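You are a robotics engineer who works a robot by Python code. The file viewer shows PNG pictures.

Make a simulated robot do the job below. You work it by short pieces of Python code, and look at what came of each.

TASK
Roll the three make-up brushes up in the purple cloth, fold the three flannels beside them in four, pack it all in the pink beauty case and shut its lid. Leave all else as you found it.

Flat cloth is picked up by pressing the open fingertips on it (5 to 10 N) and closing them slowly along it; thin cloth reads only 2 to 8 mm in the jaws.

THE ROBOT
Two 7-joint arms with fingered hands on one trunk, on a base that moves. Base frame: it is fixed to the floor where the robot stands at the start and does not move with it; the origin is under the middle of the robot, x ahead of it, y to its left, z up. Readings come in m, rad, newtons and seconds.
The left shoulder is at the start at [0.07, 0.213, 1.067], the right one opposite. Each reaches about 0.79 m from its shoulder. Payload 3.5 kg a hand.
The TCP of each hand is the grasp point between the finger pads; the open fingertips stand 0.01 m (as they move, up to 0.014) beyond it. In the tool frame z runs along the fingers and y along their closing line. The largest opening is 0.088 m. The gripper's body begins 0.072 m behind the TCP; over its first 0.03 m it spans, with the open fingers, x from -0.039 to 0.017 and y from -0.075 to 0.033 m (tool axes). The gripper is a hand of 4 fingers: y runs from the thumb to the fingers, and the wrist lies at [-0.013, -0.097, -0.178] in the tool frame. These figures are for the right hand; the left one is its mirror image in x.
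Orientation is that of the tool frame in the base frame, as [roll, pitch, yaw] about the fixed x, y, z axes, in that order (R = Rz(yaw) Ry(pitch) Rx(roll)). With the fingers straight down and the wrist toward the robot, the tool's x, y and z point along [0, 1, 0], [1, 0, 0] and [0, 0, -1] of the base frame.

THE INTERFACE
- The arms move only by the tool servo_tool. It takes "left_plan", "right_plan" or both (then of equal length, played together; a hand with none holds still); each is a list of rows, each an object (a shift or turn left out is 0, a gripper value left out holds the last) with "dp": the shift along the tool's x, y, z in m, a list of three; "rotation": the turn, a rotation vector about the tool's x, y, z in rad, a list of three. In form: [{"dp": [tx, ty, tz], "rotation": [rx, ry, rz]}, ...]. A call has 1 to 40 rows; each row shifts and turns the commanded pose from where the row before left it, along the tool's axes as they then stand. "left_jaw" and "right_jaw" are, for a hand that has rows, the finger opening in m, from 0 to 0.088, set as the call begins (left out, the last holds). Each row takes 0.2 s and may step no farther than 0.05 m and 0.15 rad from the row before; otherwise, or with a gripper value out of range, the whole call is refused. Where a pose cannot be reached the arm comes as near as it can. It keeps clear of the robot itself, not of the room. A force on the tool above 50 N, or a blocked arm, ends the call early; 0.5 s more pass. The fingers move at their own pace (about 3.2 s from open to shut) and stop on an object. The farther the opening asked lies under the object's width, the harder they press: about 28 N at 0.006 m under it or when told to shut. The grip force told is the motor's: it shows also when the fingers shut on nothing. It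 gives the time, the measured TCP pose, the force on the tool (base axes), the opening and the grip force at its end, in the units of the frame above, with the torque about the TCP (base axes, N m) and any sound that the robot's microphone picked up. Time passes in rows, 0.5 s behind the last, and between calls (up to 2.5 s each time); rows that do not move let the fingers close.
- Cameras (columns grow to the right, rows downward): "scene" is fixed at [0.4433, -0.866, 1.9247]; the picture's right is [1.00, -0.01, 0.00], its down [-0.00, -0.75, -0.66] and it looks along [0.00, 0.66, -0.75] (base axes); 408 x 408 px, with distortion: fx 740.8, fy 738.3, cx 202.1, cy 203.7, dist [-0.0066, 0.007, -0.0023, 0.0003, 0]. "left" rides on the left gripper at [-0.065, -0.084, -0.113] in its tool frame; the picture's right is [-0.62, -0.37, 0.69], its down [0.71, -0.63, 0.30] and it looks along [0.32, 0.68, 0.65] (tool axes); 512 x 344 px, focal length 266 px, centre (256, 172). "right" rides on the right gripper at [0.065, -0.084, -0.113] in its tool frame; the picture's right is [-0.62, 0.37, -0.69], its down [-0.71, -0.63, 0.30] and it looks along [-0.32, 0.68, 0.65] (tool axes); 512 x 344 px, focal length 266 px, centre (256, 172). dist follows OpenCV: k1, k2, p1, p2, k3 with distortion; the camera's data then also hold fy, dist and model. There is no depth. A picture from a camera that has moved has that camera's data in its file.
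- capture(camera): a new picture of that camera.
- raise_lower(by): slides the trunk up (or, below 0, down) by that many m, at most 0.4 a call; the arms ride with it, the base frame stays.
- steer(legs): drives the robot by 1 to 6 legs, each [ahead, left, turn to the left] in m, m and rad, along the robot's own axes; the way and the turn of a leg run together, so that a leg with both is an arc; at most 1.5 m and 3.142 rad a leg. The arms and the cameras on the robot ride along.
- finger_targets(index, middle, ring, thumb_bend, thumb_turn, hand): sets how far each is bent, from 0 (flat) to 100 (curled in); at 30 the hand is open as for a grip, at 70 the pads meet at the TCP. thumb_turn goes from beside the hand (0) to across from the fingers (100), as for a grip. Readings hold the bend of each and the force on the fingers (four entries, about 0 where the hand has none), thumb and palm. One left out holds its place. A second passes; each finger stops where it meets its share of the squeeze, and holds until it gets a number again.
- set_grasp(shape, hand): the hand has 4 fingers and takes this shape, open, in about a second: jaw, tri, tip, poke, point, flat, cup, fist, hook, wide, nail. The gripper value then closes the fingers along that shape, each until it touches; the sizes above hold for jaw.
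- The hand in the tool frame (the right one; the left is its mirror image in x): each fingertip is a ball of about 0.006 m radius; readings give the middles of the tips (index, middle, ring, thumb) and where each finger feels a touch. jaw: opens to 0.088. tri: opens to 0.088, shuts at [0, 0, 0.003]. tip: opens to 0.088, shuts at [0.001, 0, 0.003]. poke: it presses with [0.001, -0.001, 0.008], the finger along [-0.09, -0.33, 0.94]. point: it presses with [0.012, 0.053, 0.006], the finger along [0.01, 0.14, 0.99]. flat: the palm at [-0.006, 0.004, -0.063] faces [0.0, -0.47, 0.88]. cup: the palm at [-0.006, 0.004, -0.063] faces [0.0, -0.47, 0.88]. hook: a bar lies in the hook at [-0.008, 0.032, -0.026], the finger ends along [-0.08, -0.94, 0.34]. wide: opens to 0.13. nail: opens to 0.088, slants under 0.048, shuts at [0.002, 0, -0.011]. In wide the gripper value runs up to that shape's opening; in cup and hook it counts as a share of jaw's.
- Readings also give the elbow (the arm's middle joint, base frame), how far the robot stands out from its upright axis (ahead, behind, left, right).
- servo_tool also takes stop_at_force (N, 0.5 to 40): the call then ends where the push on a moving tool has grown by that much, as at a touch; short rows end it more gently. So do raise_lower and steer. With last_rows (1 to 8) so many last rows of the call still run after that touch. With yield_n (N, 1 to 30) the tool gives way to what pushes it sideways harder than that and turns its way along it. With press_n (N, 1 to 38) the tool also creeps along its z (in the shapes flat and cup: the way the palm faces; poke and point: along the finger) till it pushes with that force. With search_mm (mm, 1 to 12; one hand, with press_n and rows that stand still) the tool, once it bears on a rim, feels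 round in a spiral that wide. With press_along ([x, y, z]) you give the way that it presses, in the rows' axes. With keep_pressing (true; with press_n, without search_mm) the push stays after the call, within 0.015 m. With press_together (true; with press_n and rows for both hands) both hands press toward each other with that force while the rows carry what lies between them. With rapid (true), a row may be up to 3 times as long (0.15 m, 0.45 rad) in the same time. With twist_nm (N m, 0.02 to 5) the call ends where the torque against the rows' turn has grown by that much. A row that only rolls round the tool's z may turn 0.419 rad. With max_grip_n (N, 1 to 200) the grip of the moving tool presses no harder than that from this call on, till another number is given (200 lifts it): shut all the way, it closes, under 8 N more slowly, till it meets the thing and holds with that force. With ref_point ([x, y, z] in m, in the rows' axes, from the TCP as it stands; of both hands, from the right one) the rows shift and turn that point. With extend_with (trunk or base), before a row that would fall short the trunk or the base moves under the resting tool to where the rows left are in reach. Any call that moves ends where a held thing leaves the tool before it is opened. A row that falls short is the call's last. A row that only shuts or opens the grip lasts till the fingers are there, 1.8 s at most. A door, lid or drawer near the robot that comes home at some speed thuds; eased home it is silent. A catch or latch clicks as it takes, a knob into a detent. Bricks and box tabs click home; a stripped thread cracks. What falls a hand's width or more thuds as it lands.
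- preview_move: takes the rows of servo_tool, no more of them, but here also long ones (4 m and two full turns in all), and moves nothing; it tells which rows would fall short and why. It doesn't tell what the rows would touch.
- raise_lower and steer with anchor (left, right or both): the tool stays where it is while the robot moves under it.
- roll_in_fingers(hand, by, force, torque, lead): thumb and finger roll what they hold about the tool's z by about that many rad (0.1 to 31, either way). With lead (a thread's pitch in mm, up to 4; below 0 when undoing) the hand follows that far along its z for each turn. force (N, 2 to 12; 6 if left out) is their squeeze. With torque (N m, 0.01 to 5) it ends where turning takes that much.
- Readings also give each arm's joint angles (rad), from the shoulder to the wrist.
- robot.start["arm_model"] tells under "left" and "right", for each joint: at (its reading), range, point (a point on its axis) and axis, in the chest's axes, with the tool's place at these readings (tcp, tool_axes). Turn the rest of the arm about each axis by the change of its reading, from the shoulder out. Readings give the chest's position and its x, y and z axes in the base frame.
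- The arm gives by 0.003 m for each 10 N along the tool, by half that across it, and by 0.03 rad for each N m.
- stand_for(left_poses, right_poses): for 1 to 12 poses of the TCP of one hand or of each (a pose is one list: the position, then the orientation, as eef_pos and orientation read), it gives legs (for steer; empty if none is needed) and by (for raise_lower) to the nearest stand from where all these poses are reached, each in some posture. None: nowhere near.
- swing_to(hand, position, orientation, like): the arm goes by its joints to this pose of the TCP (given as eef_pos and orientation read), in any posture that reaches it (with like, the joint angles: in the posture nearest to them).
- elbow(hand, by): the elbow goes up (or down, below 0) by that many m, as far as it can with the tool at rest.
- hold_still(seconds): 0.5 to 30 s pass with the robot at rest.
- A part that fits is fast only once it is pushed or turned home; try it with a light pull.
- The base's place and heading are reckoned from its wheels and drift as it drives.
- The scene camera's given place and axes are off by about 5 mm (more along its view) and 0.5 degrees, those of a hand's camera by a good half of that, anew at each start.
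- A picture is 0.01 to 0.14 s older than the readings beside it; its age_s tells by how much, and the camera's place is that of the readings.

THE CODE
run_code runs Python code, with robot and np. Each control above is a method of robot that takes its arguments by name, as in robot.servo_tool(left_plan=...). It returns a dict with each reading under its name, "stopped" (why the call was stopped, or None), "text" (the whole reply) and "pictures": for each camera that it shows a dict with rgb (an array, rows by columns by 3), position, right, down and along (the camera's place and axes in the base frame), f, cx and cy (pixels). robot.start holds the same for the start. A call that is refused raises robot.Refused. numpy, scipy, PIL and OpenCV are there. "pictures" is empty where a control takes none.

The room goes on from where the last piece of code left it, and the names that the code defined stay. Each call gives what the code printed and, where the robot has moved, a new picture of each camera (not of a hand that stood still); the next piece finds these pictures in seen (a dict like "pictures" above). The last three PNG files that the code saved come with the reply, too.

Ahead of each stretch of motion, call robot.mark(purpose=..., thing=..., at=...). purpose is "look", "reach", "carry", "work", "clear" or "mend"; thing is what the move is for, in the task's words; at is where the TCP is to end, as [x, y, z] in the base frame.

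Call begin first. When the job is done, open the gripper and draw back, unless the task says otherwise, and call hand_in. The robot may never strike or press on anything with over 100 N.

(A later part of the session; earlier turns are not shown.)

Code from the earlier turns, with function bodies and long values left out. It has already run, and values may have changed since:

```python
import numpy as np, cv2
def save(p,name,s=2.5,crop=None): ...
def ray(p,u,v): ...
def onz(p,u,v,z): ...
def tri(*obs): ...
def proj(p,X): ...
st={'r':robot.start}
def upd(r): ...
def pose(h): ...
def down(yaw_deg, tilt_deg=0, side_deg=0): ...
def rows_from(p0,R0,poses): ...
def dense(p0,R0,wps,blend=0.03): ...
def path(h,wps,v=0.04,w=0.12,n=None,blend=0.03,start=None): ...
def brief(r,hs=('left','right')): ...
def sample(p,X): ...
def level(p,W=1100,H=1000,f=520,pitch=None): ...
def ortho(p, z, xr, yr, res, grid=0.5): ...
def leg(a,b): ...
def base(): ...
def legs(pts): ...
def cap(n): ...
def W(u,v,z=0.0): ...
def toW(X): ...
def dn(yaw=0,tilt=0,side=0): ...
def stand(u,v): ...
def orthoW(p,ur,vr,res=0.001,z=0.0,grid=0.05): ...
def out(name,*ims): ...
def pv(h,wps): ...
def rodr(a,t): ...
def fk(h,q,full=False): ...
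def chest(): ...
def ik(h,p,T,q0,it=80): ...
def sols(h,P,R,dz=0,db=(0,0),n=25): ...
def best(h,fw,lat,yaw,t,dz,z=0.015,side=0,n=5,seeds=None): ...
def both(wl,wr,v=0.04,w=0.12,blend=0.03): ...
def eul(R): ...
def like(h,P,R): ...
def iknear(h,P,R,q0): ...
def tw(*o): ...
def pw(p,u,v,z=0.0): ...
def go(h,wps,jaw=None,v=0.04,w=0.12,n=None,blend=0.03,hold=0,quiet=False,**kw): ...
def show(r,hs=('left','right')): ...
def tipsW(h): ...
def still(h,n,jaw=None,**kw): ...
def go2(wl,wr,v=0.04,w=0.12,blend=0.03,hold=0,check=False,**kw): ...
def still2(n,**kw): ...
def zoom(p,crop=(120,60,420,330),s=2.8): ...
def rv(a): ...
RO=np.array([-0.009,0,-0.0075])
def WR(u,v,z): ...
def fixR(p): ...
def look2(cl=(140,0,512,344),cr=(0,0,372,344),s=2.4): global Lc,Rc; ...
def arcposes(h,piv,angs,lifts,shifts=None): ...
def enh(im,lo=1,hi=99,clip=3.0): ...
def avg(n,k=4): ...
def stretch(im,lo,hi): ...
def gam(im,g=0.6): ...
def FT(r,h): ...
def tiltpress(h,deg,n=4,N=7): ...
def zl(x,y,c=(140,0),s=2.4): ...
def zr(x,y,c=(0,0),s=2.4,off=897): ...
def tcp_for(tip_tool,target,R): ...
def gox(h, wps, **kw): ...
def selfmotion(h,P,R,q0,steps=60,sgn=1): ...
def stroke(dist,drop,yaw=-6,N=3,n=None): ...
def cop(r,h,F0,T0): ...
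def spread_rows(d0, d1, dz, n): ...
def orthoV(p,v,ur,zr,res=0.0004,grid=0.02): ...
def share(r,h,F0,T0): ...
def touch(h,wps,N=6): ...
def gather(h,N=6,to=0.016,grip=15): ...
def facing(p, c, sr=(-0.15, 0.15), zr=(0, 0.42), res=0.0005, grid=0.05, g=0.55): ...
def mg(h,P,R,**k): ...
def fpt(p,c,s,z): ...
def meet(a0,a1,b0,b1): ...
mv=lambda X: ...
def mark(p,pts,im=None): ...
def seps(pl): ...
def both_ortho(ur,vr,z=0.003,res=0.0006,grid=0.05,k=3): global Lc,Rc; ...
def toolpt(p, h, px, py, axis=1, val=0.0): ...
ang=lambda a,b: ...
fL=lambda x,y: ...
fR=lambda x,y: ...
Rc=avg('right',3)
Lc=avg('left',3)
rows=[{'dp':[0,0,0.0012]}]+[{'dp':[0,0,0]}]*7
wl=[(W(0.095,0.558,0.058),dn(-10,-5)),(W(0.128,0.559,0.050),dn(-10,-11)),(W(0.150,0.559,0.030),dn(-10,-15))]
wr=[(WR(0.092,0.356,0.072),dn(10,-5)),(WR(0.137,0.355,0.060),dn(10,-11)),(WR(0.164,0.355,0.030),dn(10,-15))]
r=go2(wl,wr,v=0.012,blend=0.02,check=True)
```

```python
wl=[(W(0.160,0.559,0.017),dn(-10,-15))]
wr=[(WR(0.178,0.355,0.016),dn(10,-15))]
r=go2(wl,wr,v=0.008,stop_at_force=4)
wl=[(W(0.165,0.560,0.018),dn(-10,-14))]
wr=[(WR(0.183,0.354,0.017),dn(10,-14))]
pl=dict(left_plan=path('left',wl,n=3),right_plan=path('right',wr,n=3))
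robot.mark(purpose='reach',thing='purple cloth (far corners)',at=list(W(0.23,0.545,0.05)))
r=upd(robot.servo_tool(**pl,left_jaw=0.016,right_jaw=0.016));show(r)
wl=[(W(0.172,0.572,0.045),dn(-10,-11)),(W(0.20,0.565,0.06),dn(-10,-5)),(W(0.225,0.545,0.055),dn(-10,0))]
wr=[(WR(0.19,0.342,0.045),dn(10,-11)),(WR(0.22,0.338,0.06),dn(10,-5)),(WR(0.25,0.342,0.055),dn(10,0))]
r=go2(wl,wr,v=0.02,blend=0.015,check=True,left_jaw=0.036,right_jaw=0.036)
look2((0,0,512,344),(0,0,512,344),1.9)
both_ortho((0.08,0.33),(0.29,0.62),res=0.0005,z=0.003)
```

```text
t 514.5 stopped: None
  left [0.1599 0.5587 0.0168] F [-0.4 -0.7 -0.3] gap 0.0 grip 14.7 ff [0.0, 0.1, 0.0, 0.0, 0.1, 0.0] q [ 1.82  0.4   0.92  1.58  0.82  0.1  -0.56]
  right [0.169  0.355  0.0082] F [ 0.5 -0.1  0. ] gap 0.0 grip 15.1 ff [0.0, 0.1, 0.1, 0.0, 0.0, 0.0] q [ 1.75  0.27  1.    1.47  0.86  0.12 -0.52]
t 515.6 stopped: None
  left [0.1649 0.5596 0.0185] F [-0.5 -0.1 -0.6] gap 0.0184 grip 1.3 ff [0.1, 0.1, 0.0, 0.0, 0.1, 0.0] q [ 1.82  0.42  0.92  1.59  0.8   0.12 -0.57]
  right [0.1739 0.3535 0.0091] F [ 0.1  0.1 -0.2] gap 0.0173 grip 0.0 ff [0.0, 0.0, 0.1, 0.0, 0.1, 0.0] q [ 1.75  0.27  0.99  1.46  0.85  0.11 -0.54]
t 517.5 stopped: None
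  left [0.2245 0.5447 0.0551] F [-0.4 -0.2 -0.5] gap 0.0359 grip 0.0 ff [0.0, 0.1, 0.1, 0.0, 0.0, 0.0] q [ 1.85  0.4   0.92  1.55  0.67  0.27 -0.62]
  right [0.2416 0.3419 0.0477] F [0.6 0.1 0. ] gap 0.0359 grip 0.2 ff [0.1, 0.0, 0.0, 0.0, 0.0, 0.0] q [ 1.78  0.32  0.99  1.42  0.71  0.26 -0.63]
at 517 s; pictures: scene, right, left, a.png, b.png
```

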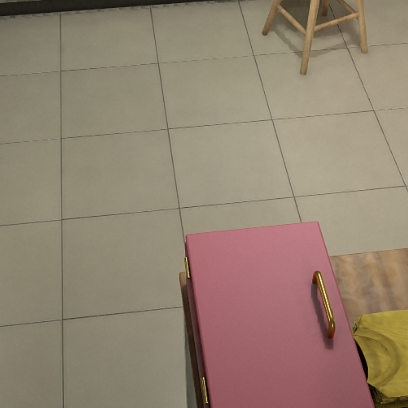

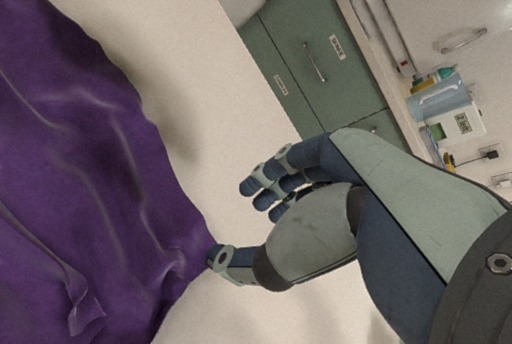

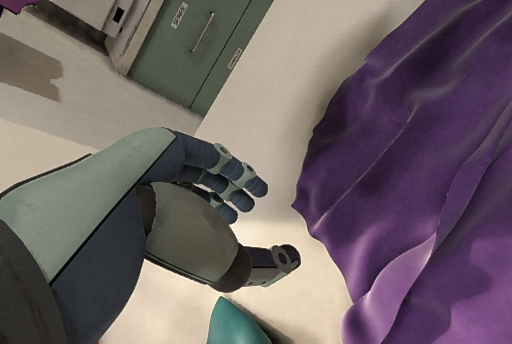

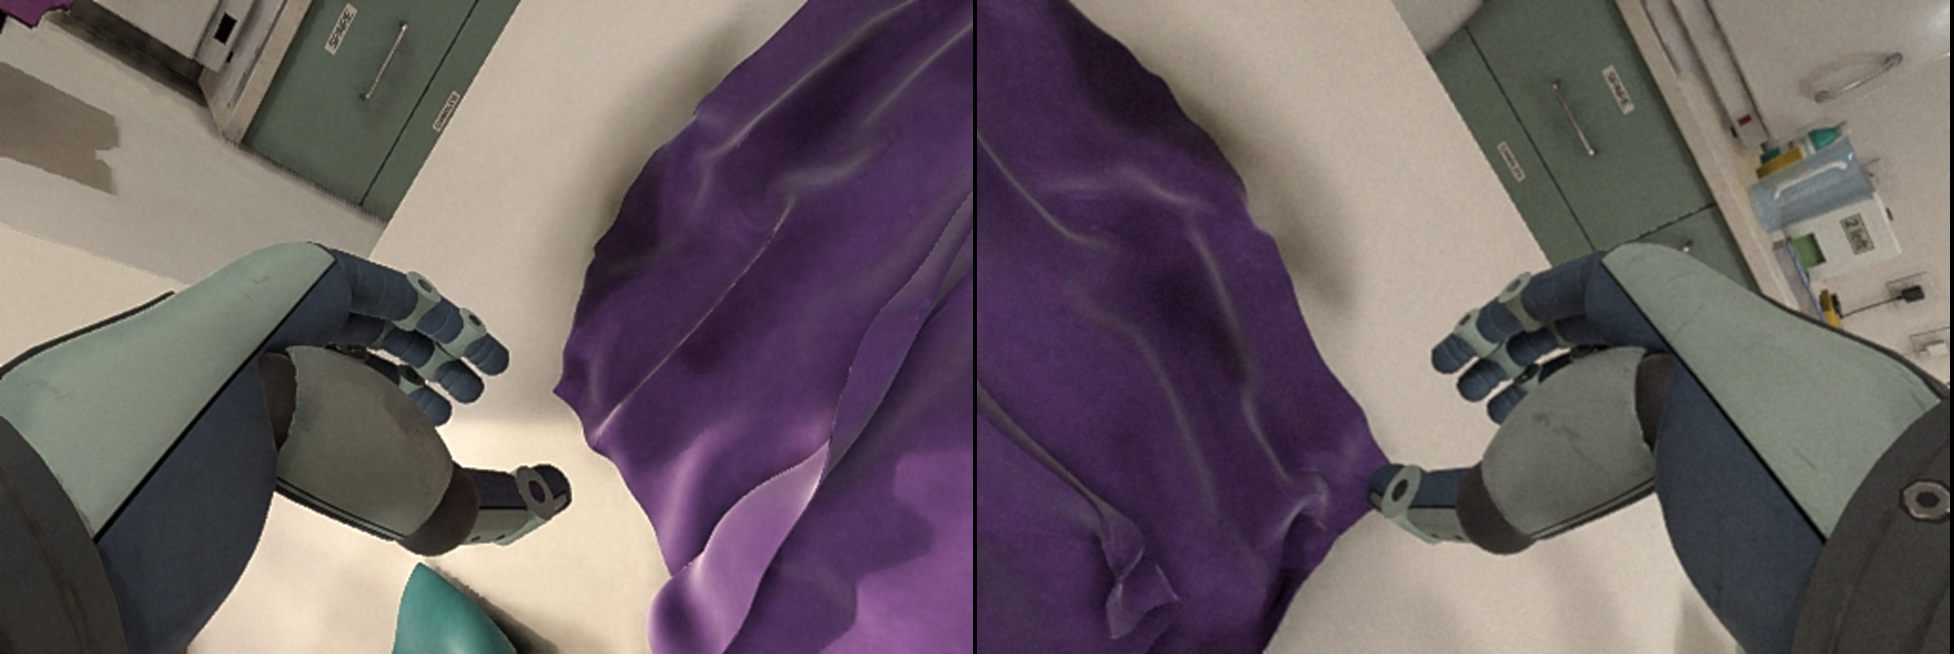

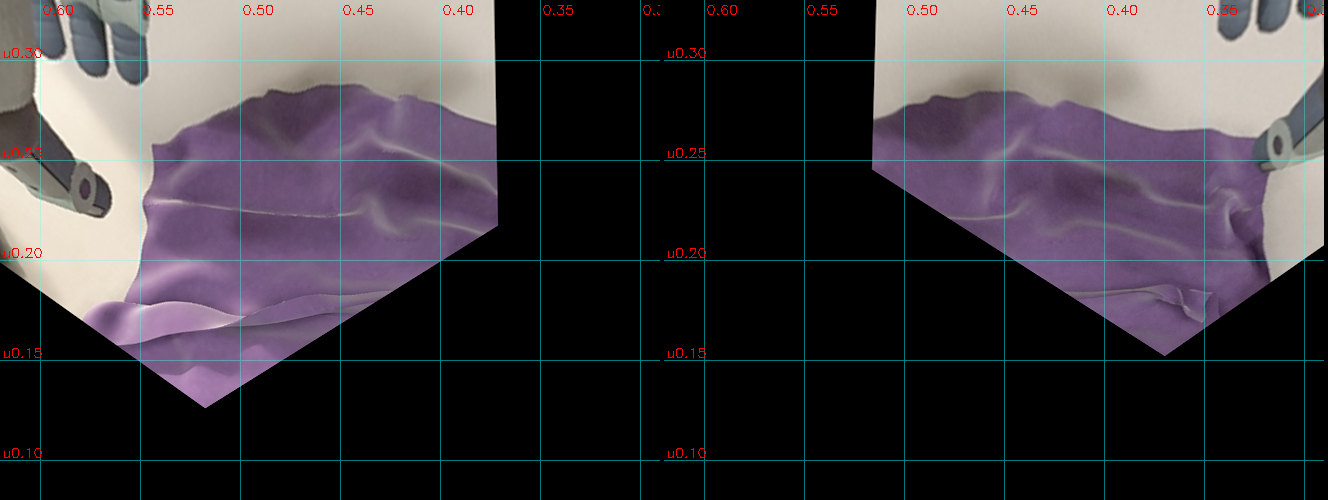

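```python
def touch2(wl,wr,N=6,v=0.006):
    B={h:FT(st['r'],h) for h in ('left','right')}
    pl=both(wl,wr,v=v,blend=0.006)
    r=upd(robot.servo_tool(**pl,stop_at_force=2.5))
    z=[{'dp':[0,0,0]}]*3
    r=upd(robot.servo_tool(left_plan=z,right_plan=z,press_n=N))
    for k in range(3):
        a={}
        for h in B:
            s,F=share(r,h,*B[h]);print(h,'finger share %.2f'%s,F,'z',(tipsW(h)[:,2]-(RO[2] if h=='right' else 0)).round(4))
            a[h]=0 if 0.17<s<0.83 else (1.3 if s>0.5 else -1.3)
        if not any(a.values()) or k==2: break
        r=upd(robot.servo_tool(**{h+'_plan':[{'rotation':[-np.radians(a[h]),0,0]},{'dp':[0,0,0]}] for h in B},press_n=N))
    return r
robot.mark(purpose='reach',thing='purple cloth (far corners)',at=list(W(0.233,0.530,0.009)))
wl=[(W(0.232,0.531,0.025),dn(-10,0.3)),(W(0.232,0.531,0.0095),dn(-10,0.3))]
wr=[(WR(0.235,0.343,0.025),dn(10,0.3)),(WR(0.235,0.343,0.0095),dn(10,0.3))]
print(seps(both(wl,wr)))
r=touch2(wl,wr,v=0.007);show(r)
look2((200,120,400,320),(112,120,312,320),4.5)
```

```text
[0.193 0.188]
left finger share 0.63 [0.1 0.5 8.6] z [0.0065 0.0066 0.0095 0.0061]
right finger share 0.09 [-0.7 -0.2  6.3] z [0.0045 0.0043 0.007  0.0052]
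left finger share 0.23 [0.  0.1 6.2] z [0.0066 0.0066 0.0095 0.0061]
right finger share 0.41 [ 0.  -0.6  7.2] z [0.0045 0.0042 0.0069 0.0039]
t 522.1 stopped: None
  left [0.2333 0.5309 0.0092] F [-0.4 -0.1  5.7] gap 0.0351 grip 0.0 ff [0.0, 0.1, 0.0, 0.0, 0.0, 0.0] q [ 1.72  0.33  0.92  1.43  0.6   0.31 -0.66]
  right [ 0.2263  0.344  -0.0003] F [ 0.6 -0.5  7.2] gap 0.0346 grip 0.0 ff [0.1, 0.1, 0.1, 0.0, 0.0, 0.0] q [ 1.69  0.31  0.94  1.41  0.63  0.31 -0.64]
at 522 s; pictures: scene, right, left, a.png
```

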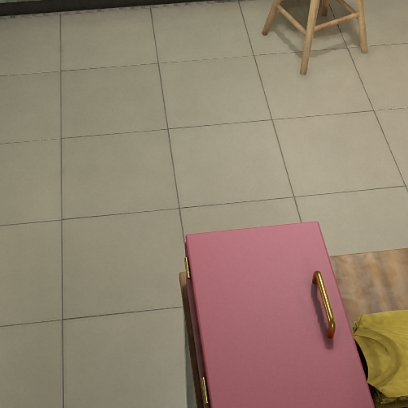

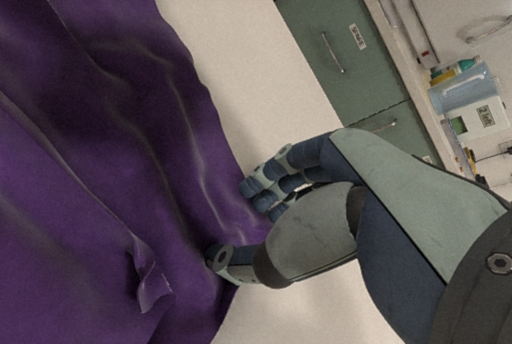

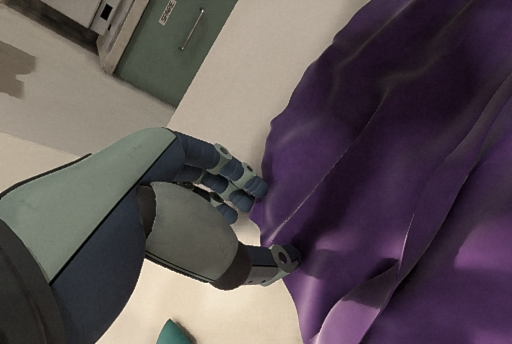

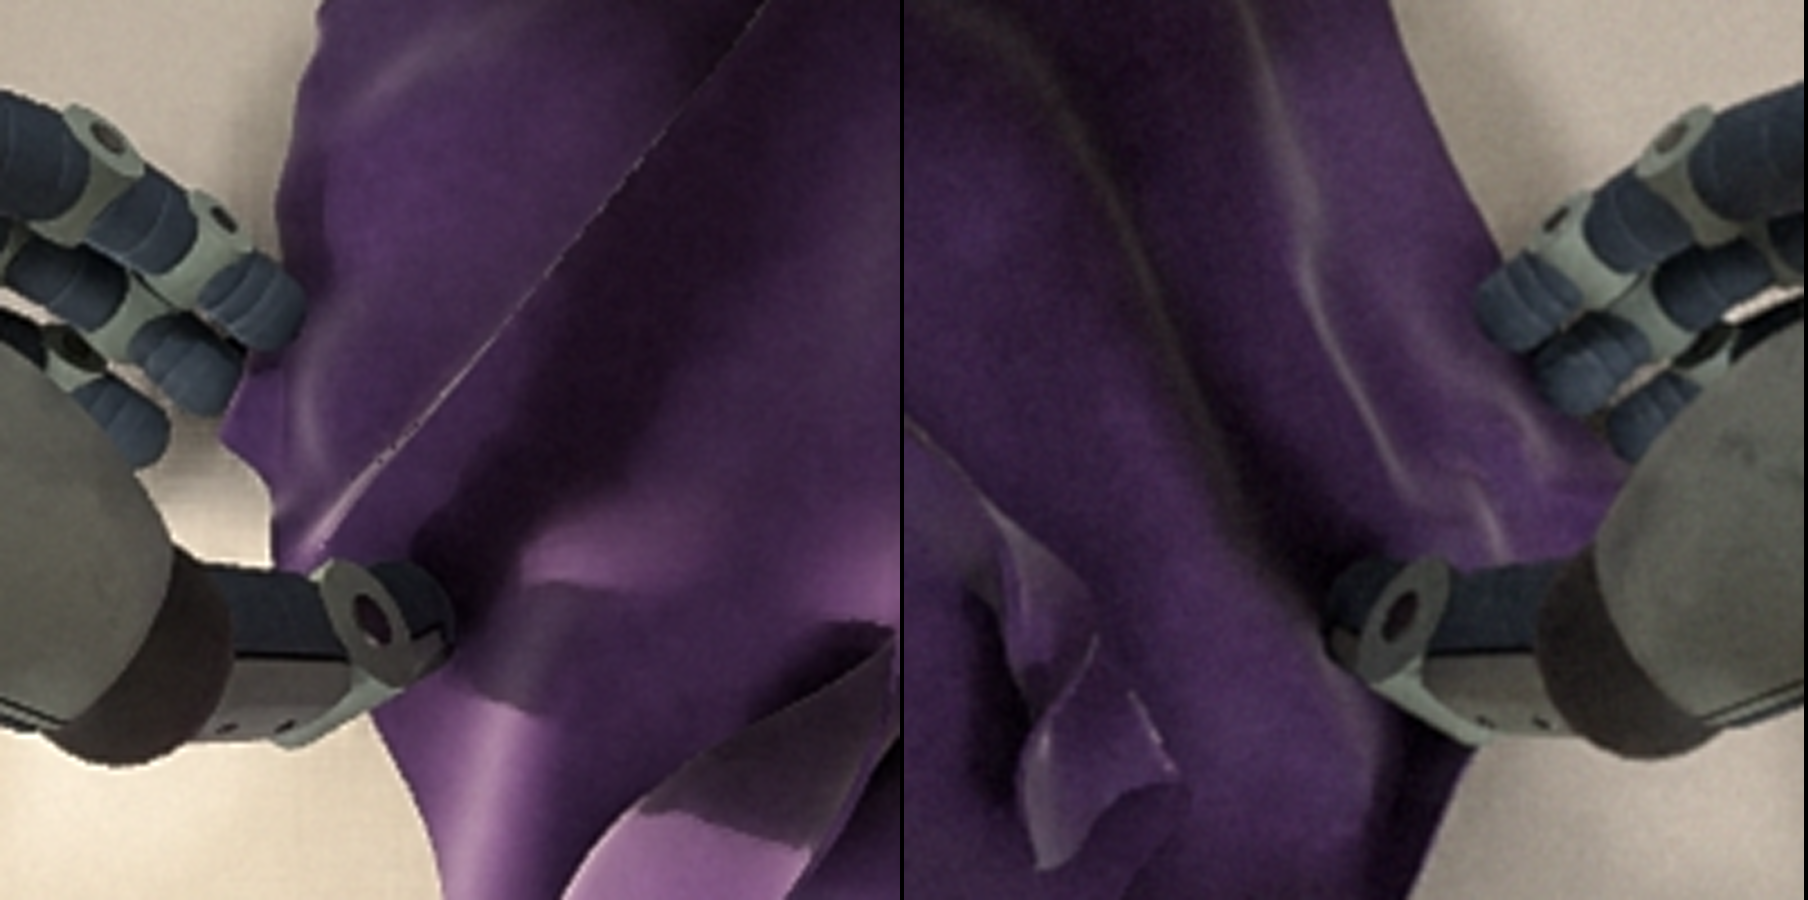

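```python
robot.mark(purpose='work',thing='purple cloth (pinch far corners)',at=list(W(0.224,0.531,0.009)))
rows=[{'dp':[0,-0.002,0]}]*4
r=upd(robot.servo_tool(left_plan=rows,right_plan=rows,left_jaw=0.014,right_jaw=0.014,press_n=6,max_grip_n=15));show(r)
look2((200,120,400,320),(112,120,312,320),4.5)
```

```text
t 523.4 stopped: None
  left [0.2259 0.532  0.0082] F [ 1.1 -0.8  4.2] gap 0.0138 grip 8.8 ff [0.0, 0.1, 0.0, 0.0, 0.0, 0.0] q [ 1.73  0.35  0.91  1.47  0.6   0.34 -0.64]
  right [ 0.2185  0.3422 -0.0023] F [1.3 0.6 2.8] gap 0.0162 grip 14.5 ff [0.0, 0.0, 0.1, 0.0, 0.0, 0.0] q [ 1.7   0.33  0.94  1.46  0.63  0.34 -0.63]
at 524 s; pictures: scene, right, left, a.png
```

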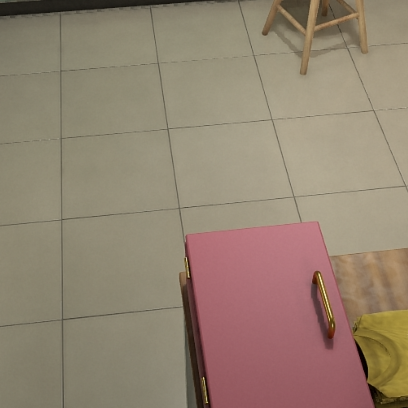

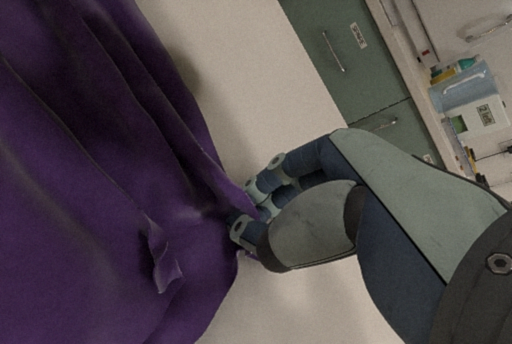

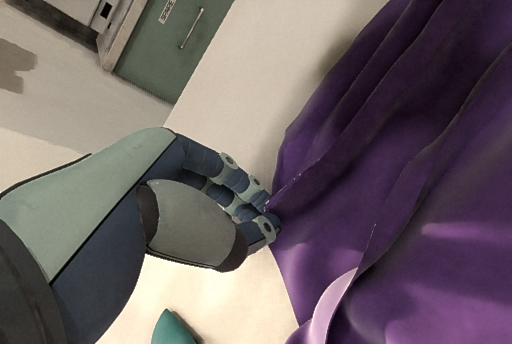

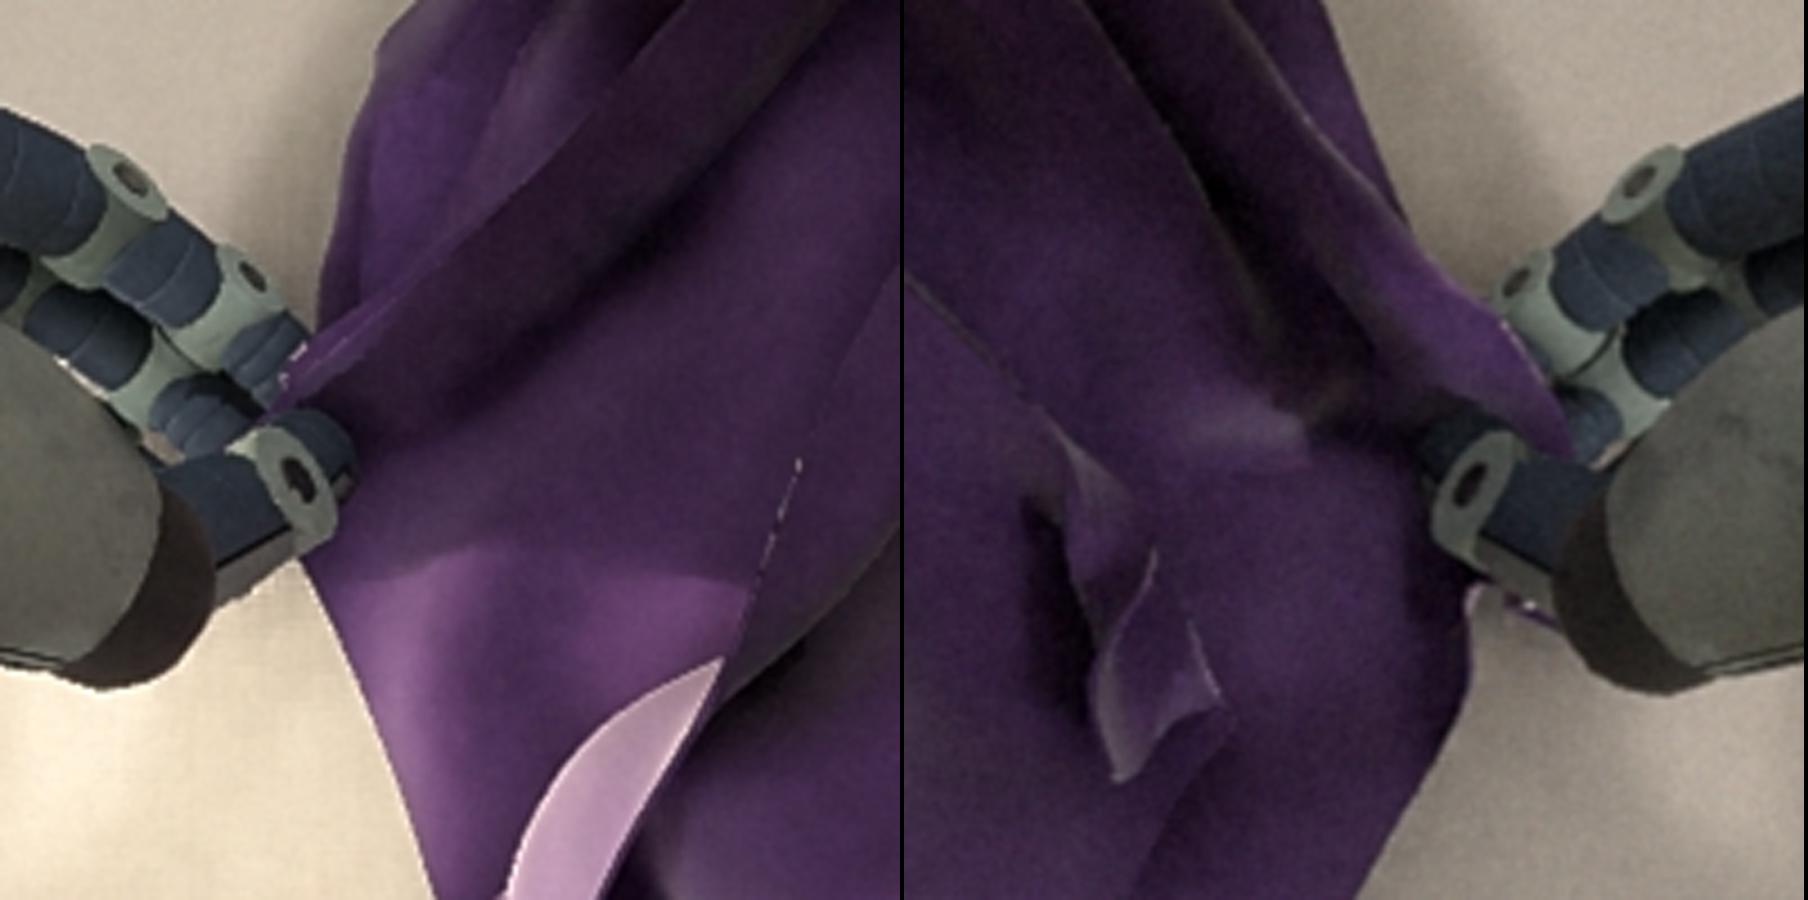

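```python
z=[{'dp':[0,0,0]}]*3
r=upd(robot.servo_tool(left_plan=z,right_plan=z,left_jaw=0,right_jaw=0,max_grip_n=15));show(r)
robot.mark(purpose='work',thing='purple cloth (roll: second turn)',at=list(W(0.15,0.532,0.075)))
wl=[(W(0.220,0.532,0.030),dn(-10,2)),(W(0.195,0.533,0.060),dn(-10,8)),(W(0.155,0.534,0.074),dn(-10,15))]
wr=[(WR(0.221,0.342,0.030),dn(10,2)),(WR(0.196,0.341,0.060),dn(10,8)),(WR(0.155,0.341,0.074),dn(10,15))]
r=go2(wl,wr,v=0.012,blend=0.02,check=True)
look2((0,0,512,344),(0,0,512,344),1.9)
```

```text
t 525.9 stopped: None
  left [0.2256 0.5324 0.0086] F [ 0.5 -0.6  4.9] gap 0.0059 grip 15.1 ff [0.0, 0.0, 0.1, 0.0, 0.0, 0.0] q [ 1.73  0.35  0.91  1.47  0.6   0.33 -0.64]
  right [ 0.2184  0.3431 -0.0008] F [0.2 1.6 5.1] gap 0.0035 grip 15.6 ff [0.0, 0.1, 0.0, 0.0, 0.0, 0.0] q [ 1.7   0.33  0.94  1.46  0.63  0.34 -0.63]
t 528.6 stopped: None
  left [0.1543 0.5334 0.0703] F [-0.1 -0.4 -0.8] gap 0.0032 grip 15.1 ff [0.0, 0.1, 0.0, 0.1, 0.0, 0.0] q [ 1.89  0.54  0.9   2.04  0.62  0.81 -0.5 ]
  right [0.1458 0.3401 0.064 ] F [0.7 0.5 0. ] gap 0.0014 grip 14.9 ff [0.0, 0.1, 0.0, 0.1, 0.1, 0.0] q [ 1.85  0.51  0.93  2.05  0.68  0.85 -0.44]
at 529 s; pictures: scene, right, left, a.png
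```

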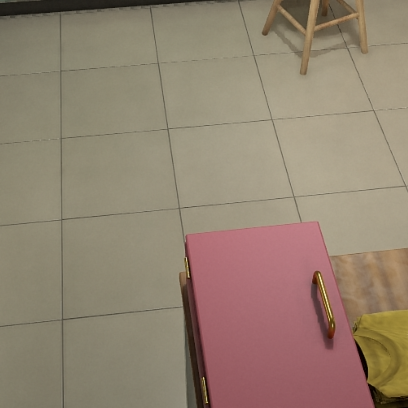

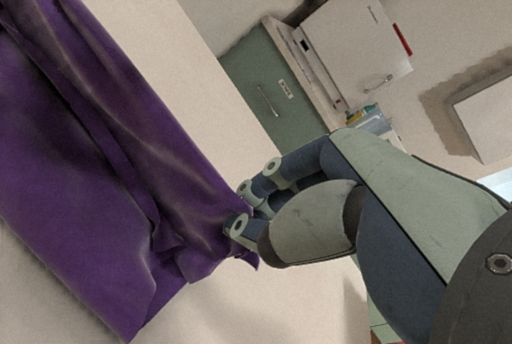

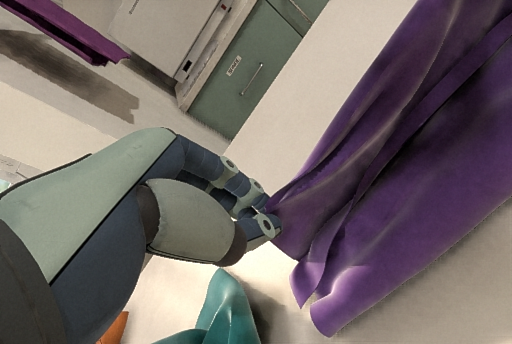

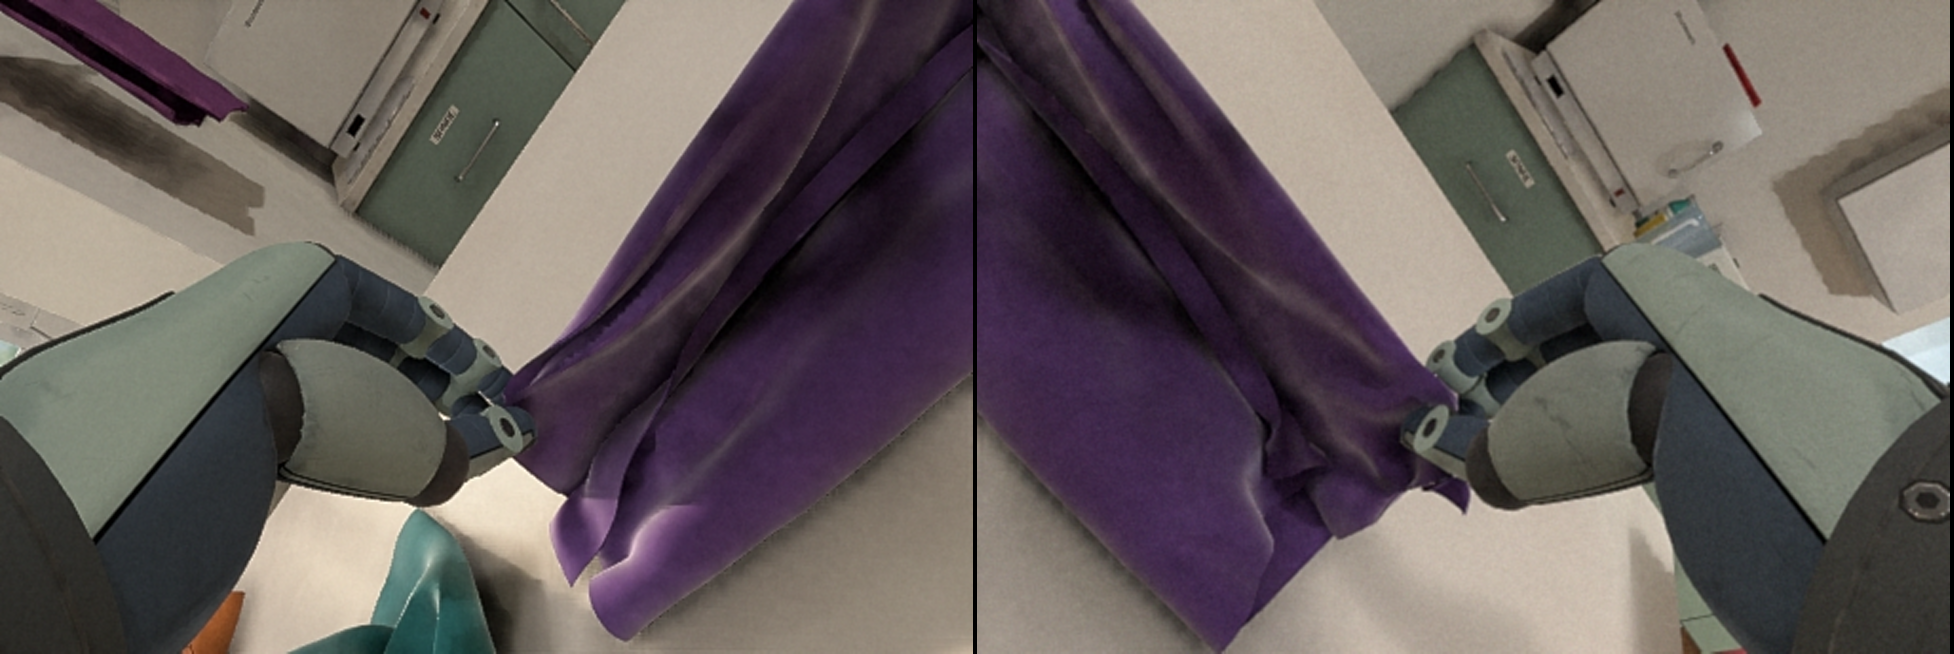

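```python
print(pw(Lc,629/1.9,640/1.9,0.008),pw(Lc,970/1.9,378/1.9,0.008),pw(Rc,(1222-977)/1.9,651/1.9,0.008),pw(Rc,0,425/1.9,0.008))
wl=[(W(0.122,0.536,0.062),dn(-10,20)),(W(0.098,0.537,0.040),dn(-10,25))]
wr=[(WR(0.118,0.340,0.064),dn(10,20)),(WR(0.092,0.339,0.040),dn(10,25))]
r=go2(wl,wr,v=0.012,blend=0.02,check=True)
look2((0,0,512,344),(0,0,512,344),1.9)
both_ortho((0.02,0.25),(0.29,0.62),res=0.0005,z=0.015)
```

```text
[0.1195 0.568  0.008 ] [0.1019 0.4529 0.008 ] [0.1003 0.3282 0.008 ] [0.0961 0.4112 0.008 ]
t 530.8 stopped: None
  left [0.098  0.5366 0.0407] F [-0.1 -1.2 -0.8] gap 0.0032 grip 15.4 ff [0.0, 0.0, 0.0, 0.0, 0.0, 0.0] q [ 1.92  0.33  0.4   2.24 -0.17  1.27 -0.75]
  right [0.0833 0.3385 0.0323] F [0.8 1.2 0.1] gap 0.0014 grip 15.3 ff [0.0, 0.0, 0.0, 0.1, 0.0, 0.2] q [ 1.86  0.32  0.55  2.25  0.25  1.35 -0.44]
at 531 s; pictures: scene, right, left, a.png, b.png
```

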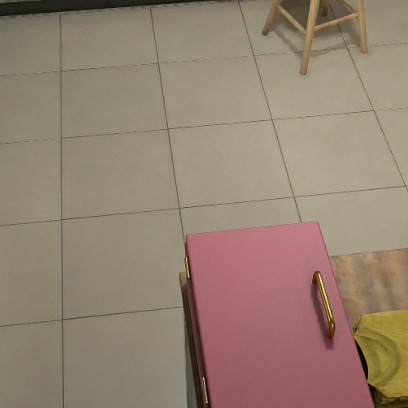

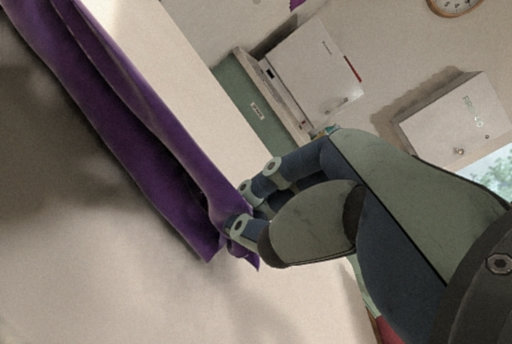

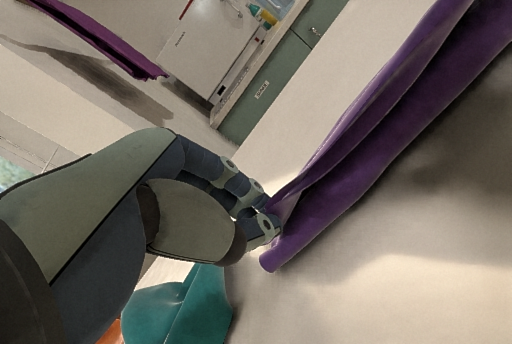

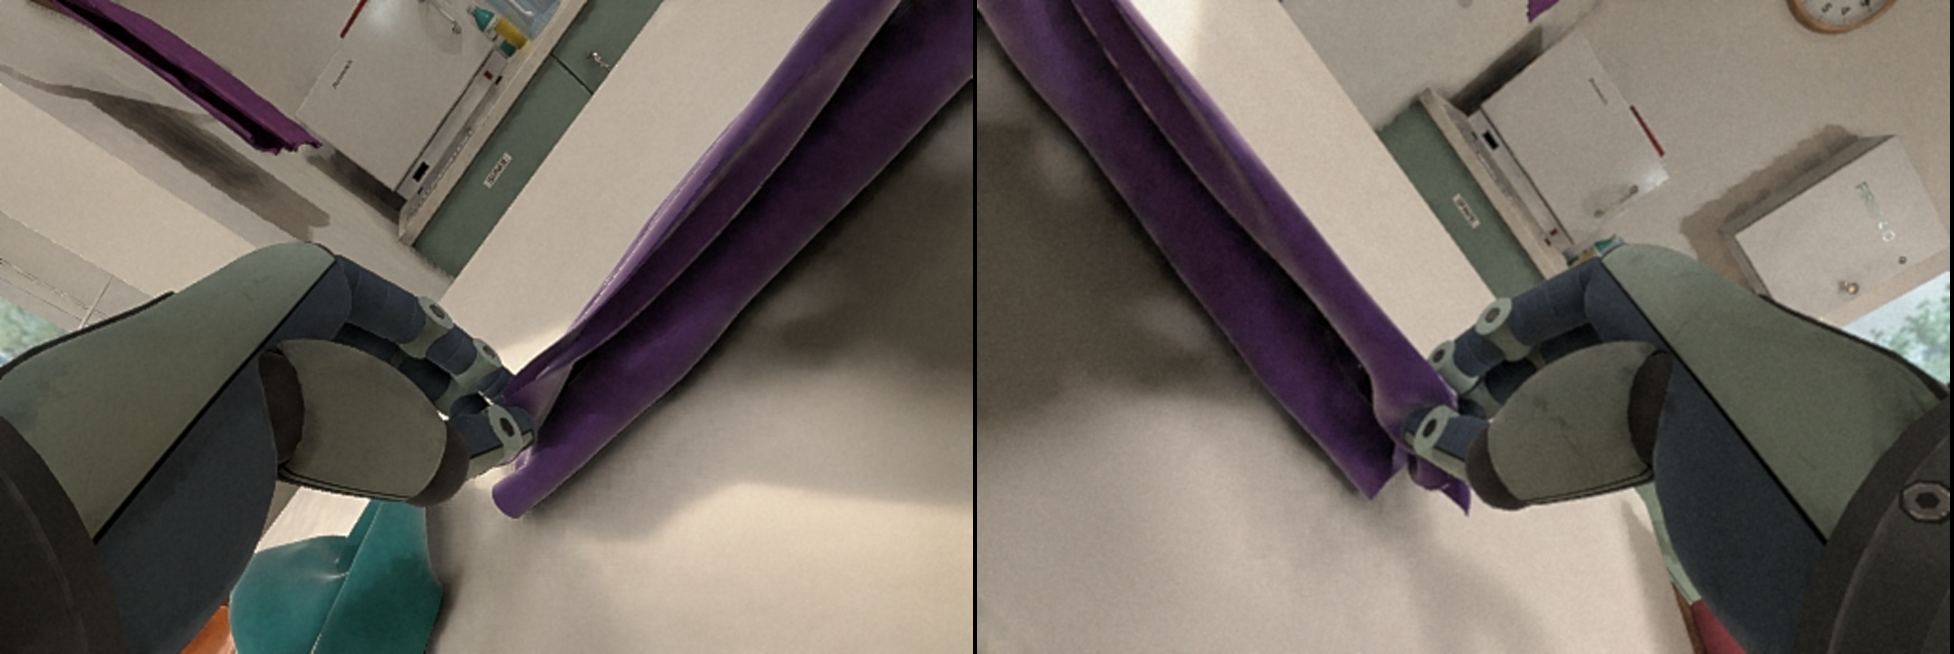

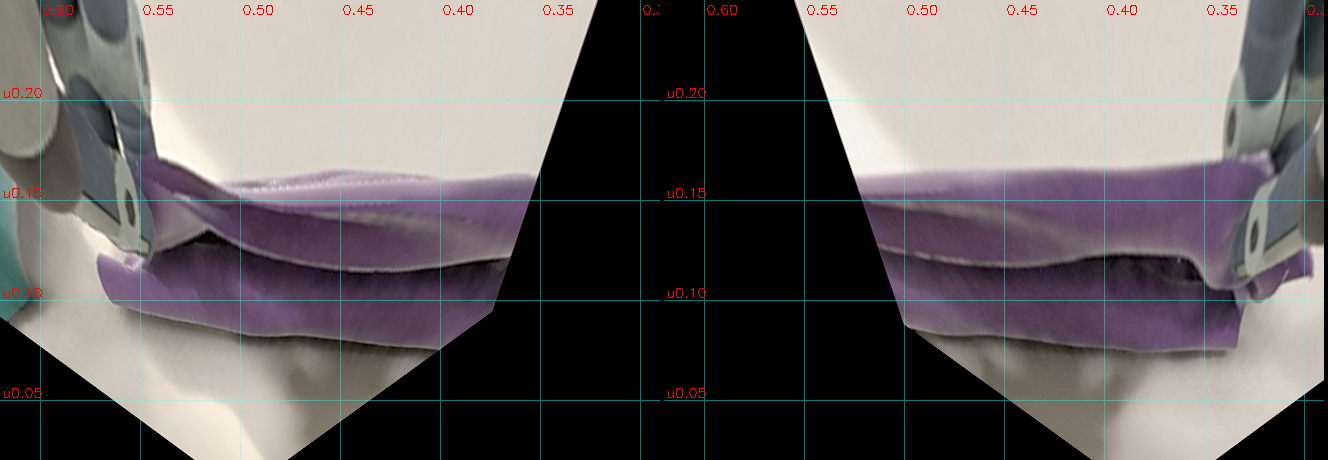

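```python
print(toW(Lc['position']),toW(Rc['position']))
for z in (0.002,0.006):
    print(pw(Lc,515/1.9,518/1.9,z),pw(Lc,745/1.9,300/1.9,z),pw(Lc,970/1.9,78/1.9,z),pw(Rc,(1374-977)/1.9,498/1.9,z),pw(Rc,(1150-977)/1.9,235/1.9,z))
out('a.png',gam(level(Lc,980,700,700,0.45)),gam(level(Rc,980,700,700,0.45)))
```

```text
[-0.0353  0.4944  0.1064] [-0.0413  0.3812  0.1066]
[0.118  0.5744 0.002 ] [0.1006 0.4653 0.002 ] [0.091  0.3879 0.002 ] [0.0949 0.3263 0.002 ] [0.0963 0.4341 0.002 ]
[0.1121 0.5714 0.006 ] [0.0954 0.4664 0.006 ] [0.0861 0.392  0.006 ] [0.0897 0.3284 0.006 ] [0.091  0.4321 0.006 ]
at 531 s; pictures: a.png
```

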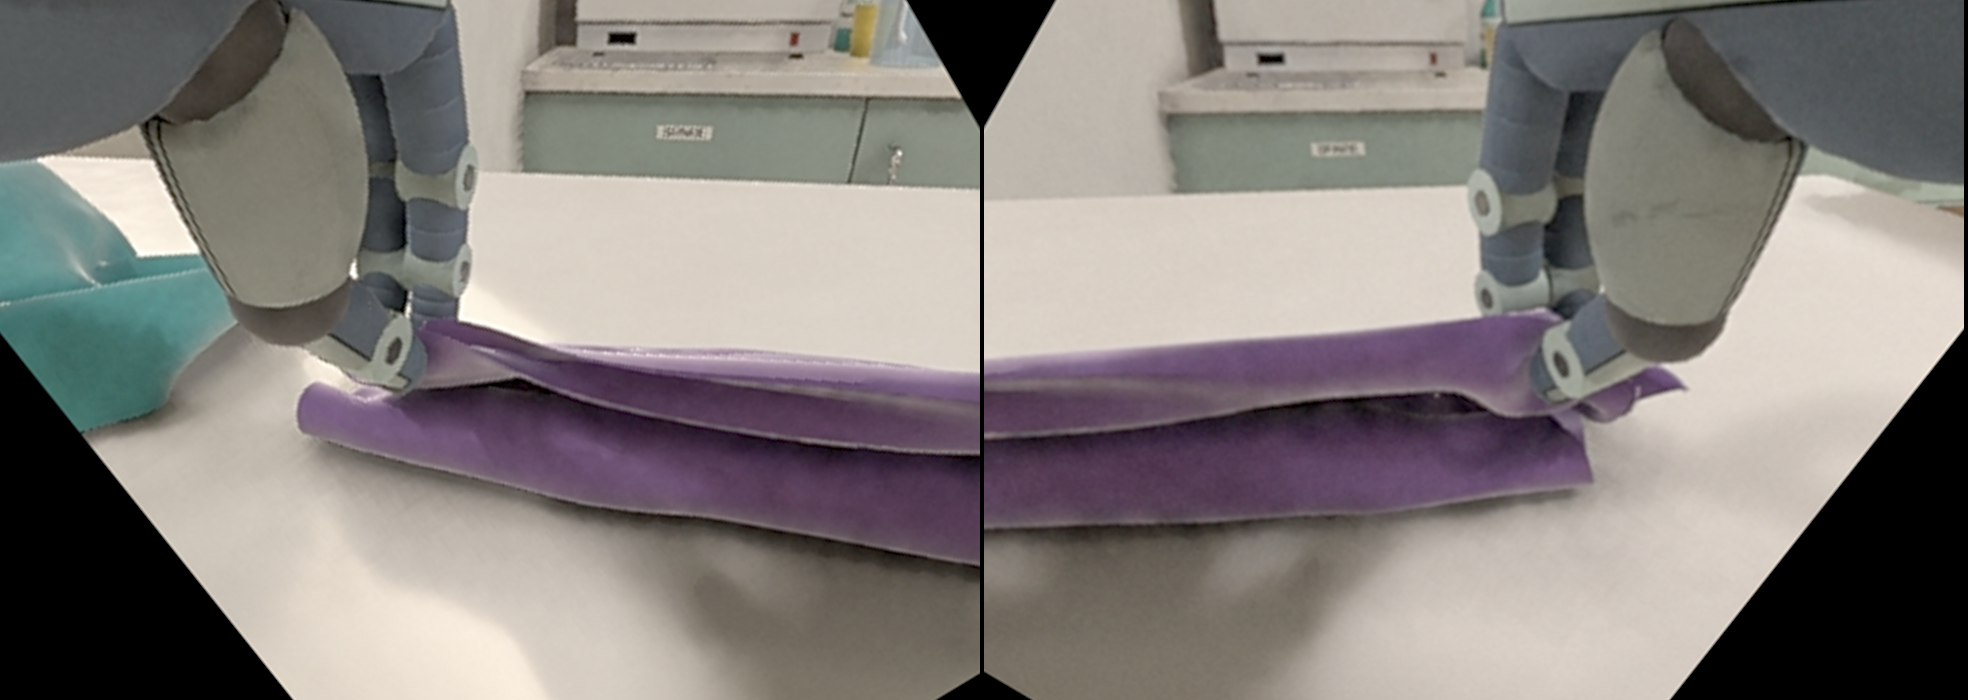

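```python
wl=[(W(0.090,0.537,0.028),dn(-10,22)),(W(0.086,0.537,0.019),dn(-10,18))]
wr=[(WR(0.078,0.339,0.028),dn(10,22)),(WR(0.072,0.339,0.017),dn(10,18))]
r=go2(wl,wr,v=0.008,blend=0.01,check=True,stop_at_force=4)
Lc,Rc=cap('left'),fixR(cap('right'))
out('a.png',gam(level(Lc,980,700,700,0.45)),gam(level(Rc,980,700,700,0.45)))
```

```text
t 532.6 stopped: None
  left [0.0858 0.5371 0.0187] F [-0.2 -1.  -0.5] gap 0.003 grip 15.0 ff [0.1, 0.1, 0.0, 0.1, 0.0, 0.0] q [ 1.73  0.58  0.75  2.22  0.26  1.18 -0.75]
  right [0.0635 0.3394 0.0095] F [1.  1.1 0.3] gap 0.0014 grip 14.9 ff [0.0, 0.0, 0.0, 0.0, 0.0, 0.0] q [ 1.66  0.53  0.81  2.25  0.42  1.28 -0.6 ]
at 533 s; pictures: scene, right, left, a.png
```

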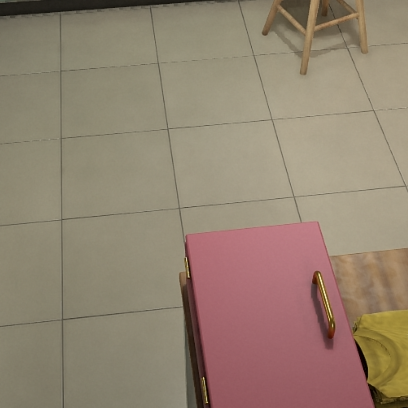

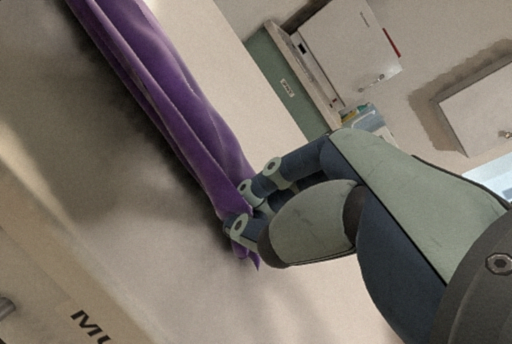

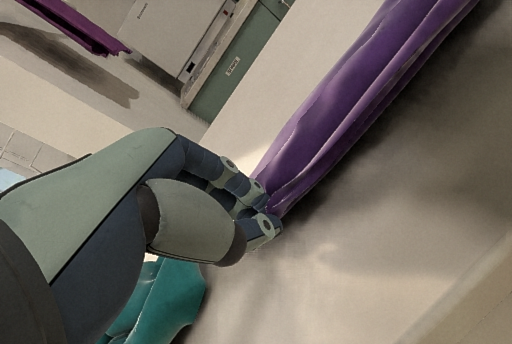

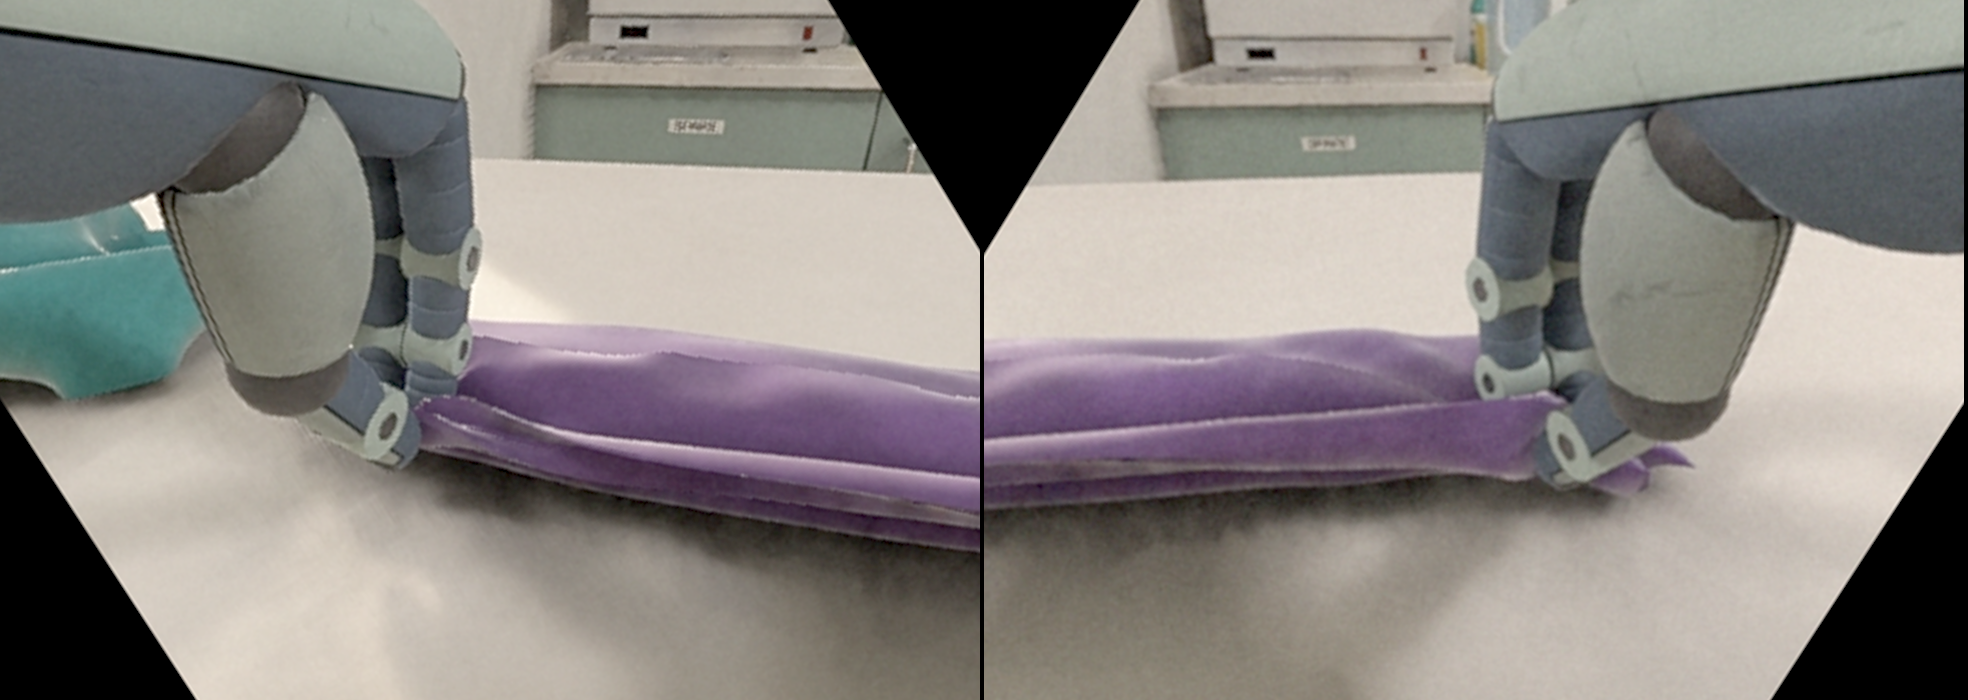

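```python
robot.mark(purpose='clear',thing='purple cloth',at=list(W(0.11,0.66,0.12)))
wl=[(W(0.078,0.538,0.019),dn(-10,16))];wr=[(WR(0.064,0.338,0.017),dn(10,16))]
pl=dict(left_plan=path('left',wl,n=3),right_plan=path('right',wr,n=3))
r=upd(robot.servo_tool(**pl,left_jaw=0.018,right_jaw=0.018));show(r)
wl=[(W(0.068,0.548,0.045),dn(-10,10)),(W(0.08,0.59,0.09),dn(-30,3)),(W(0.13,0.66,0.11),dn(-85,-6))]
wr=[(WR(0.054,0.330,0.045),dn(10,10)),(WR(0.07,0.335,0.085),dn(8,5)),(WR(0.125,0.40,0.10),dn(4,0))]
print(seps(both(wl,wr)))
r=go2(wl,wr,v=0.025,w=0.13,blend=0.02,check=True,left_jaw=0.036,right_jaw=0.04)
look2((0,0,512,344),(0,0,512,344),1.9)
both_ortho((0.02,0.22),(0.29,0.62),res=0.0005,z=0.015)
```

```text
t 533.9 stopped: None
  left [0.0788 0.539  0.0191] F [-0.1  0.  -1. ] gap 0.0203 grip 0.0 ff [0.1, 0.0, 0.0, 0.0, 0.0, 0.0] q [ 1.66  0.64  0.89  2.23  0.46  1.17 -0.68]
  right [0.0539 0.3376 0.0093] F [0.7 0.2 0.1] gap 0.0173 grip 0.1 ff [0.1, 0.1, 0.0, 0.1, 0.0, 0.1] q [ 1.52  0.63  1.03  2.27  0.63  1.28 -0.6 ]
[0.207 0.22  0.234 0.248 0.259 0.264 0.266 0.266 0.265 0.264 0.263 0.262 0.261 0.26 ]
t 537.7 stopped: None
  left [0.1299 0.6589 0.1095] F [-0.2 -0.4 -0.6] gap 0.0365 grip 0.1 ff [0.0, 0.0, 0.1, 0.0, 0.1, 0.1] q [ 1.95  0.82  1.02  1.52  0.87 -0.63 -2.18]
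  right [0.1168 0.3994 0.0923] F [ 0.6  0.4 -0.2] gap 0.0367 grip 0.1 ff [0.0, 0.0, 0.1, 0.1, 0.0, 0.0] q [1.88 0.26 1.19 1.92 1.19 0.47 0.  ]
at 538 s; pictures: scene, right, left, a.png, b.png
```

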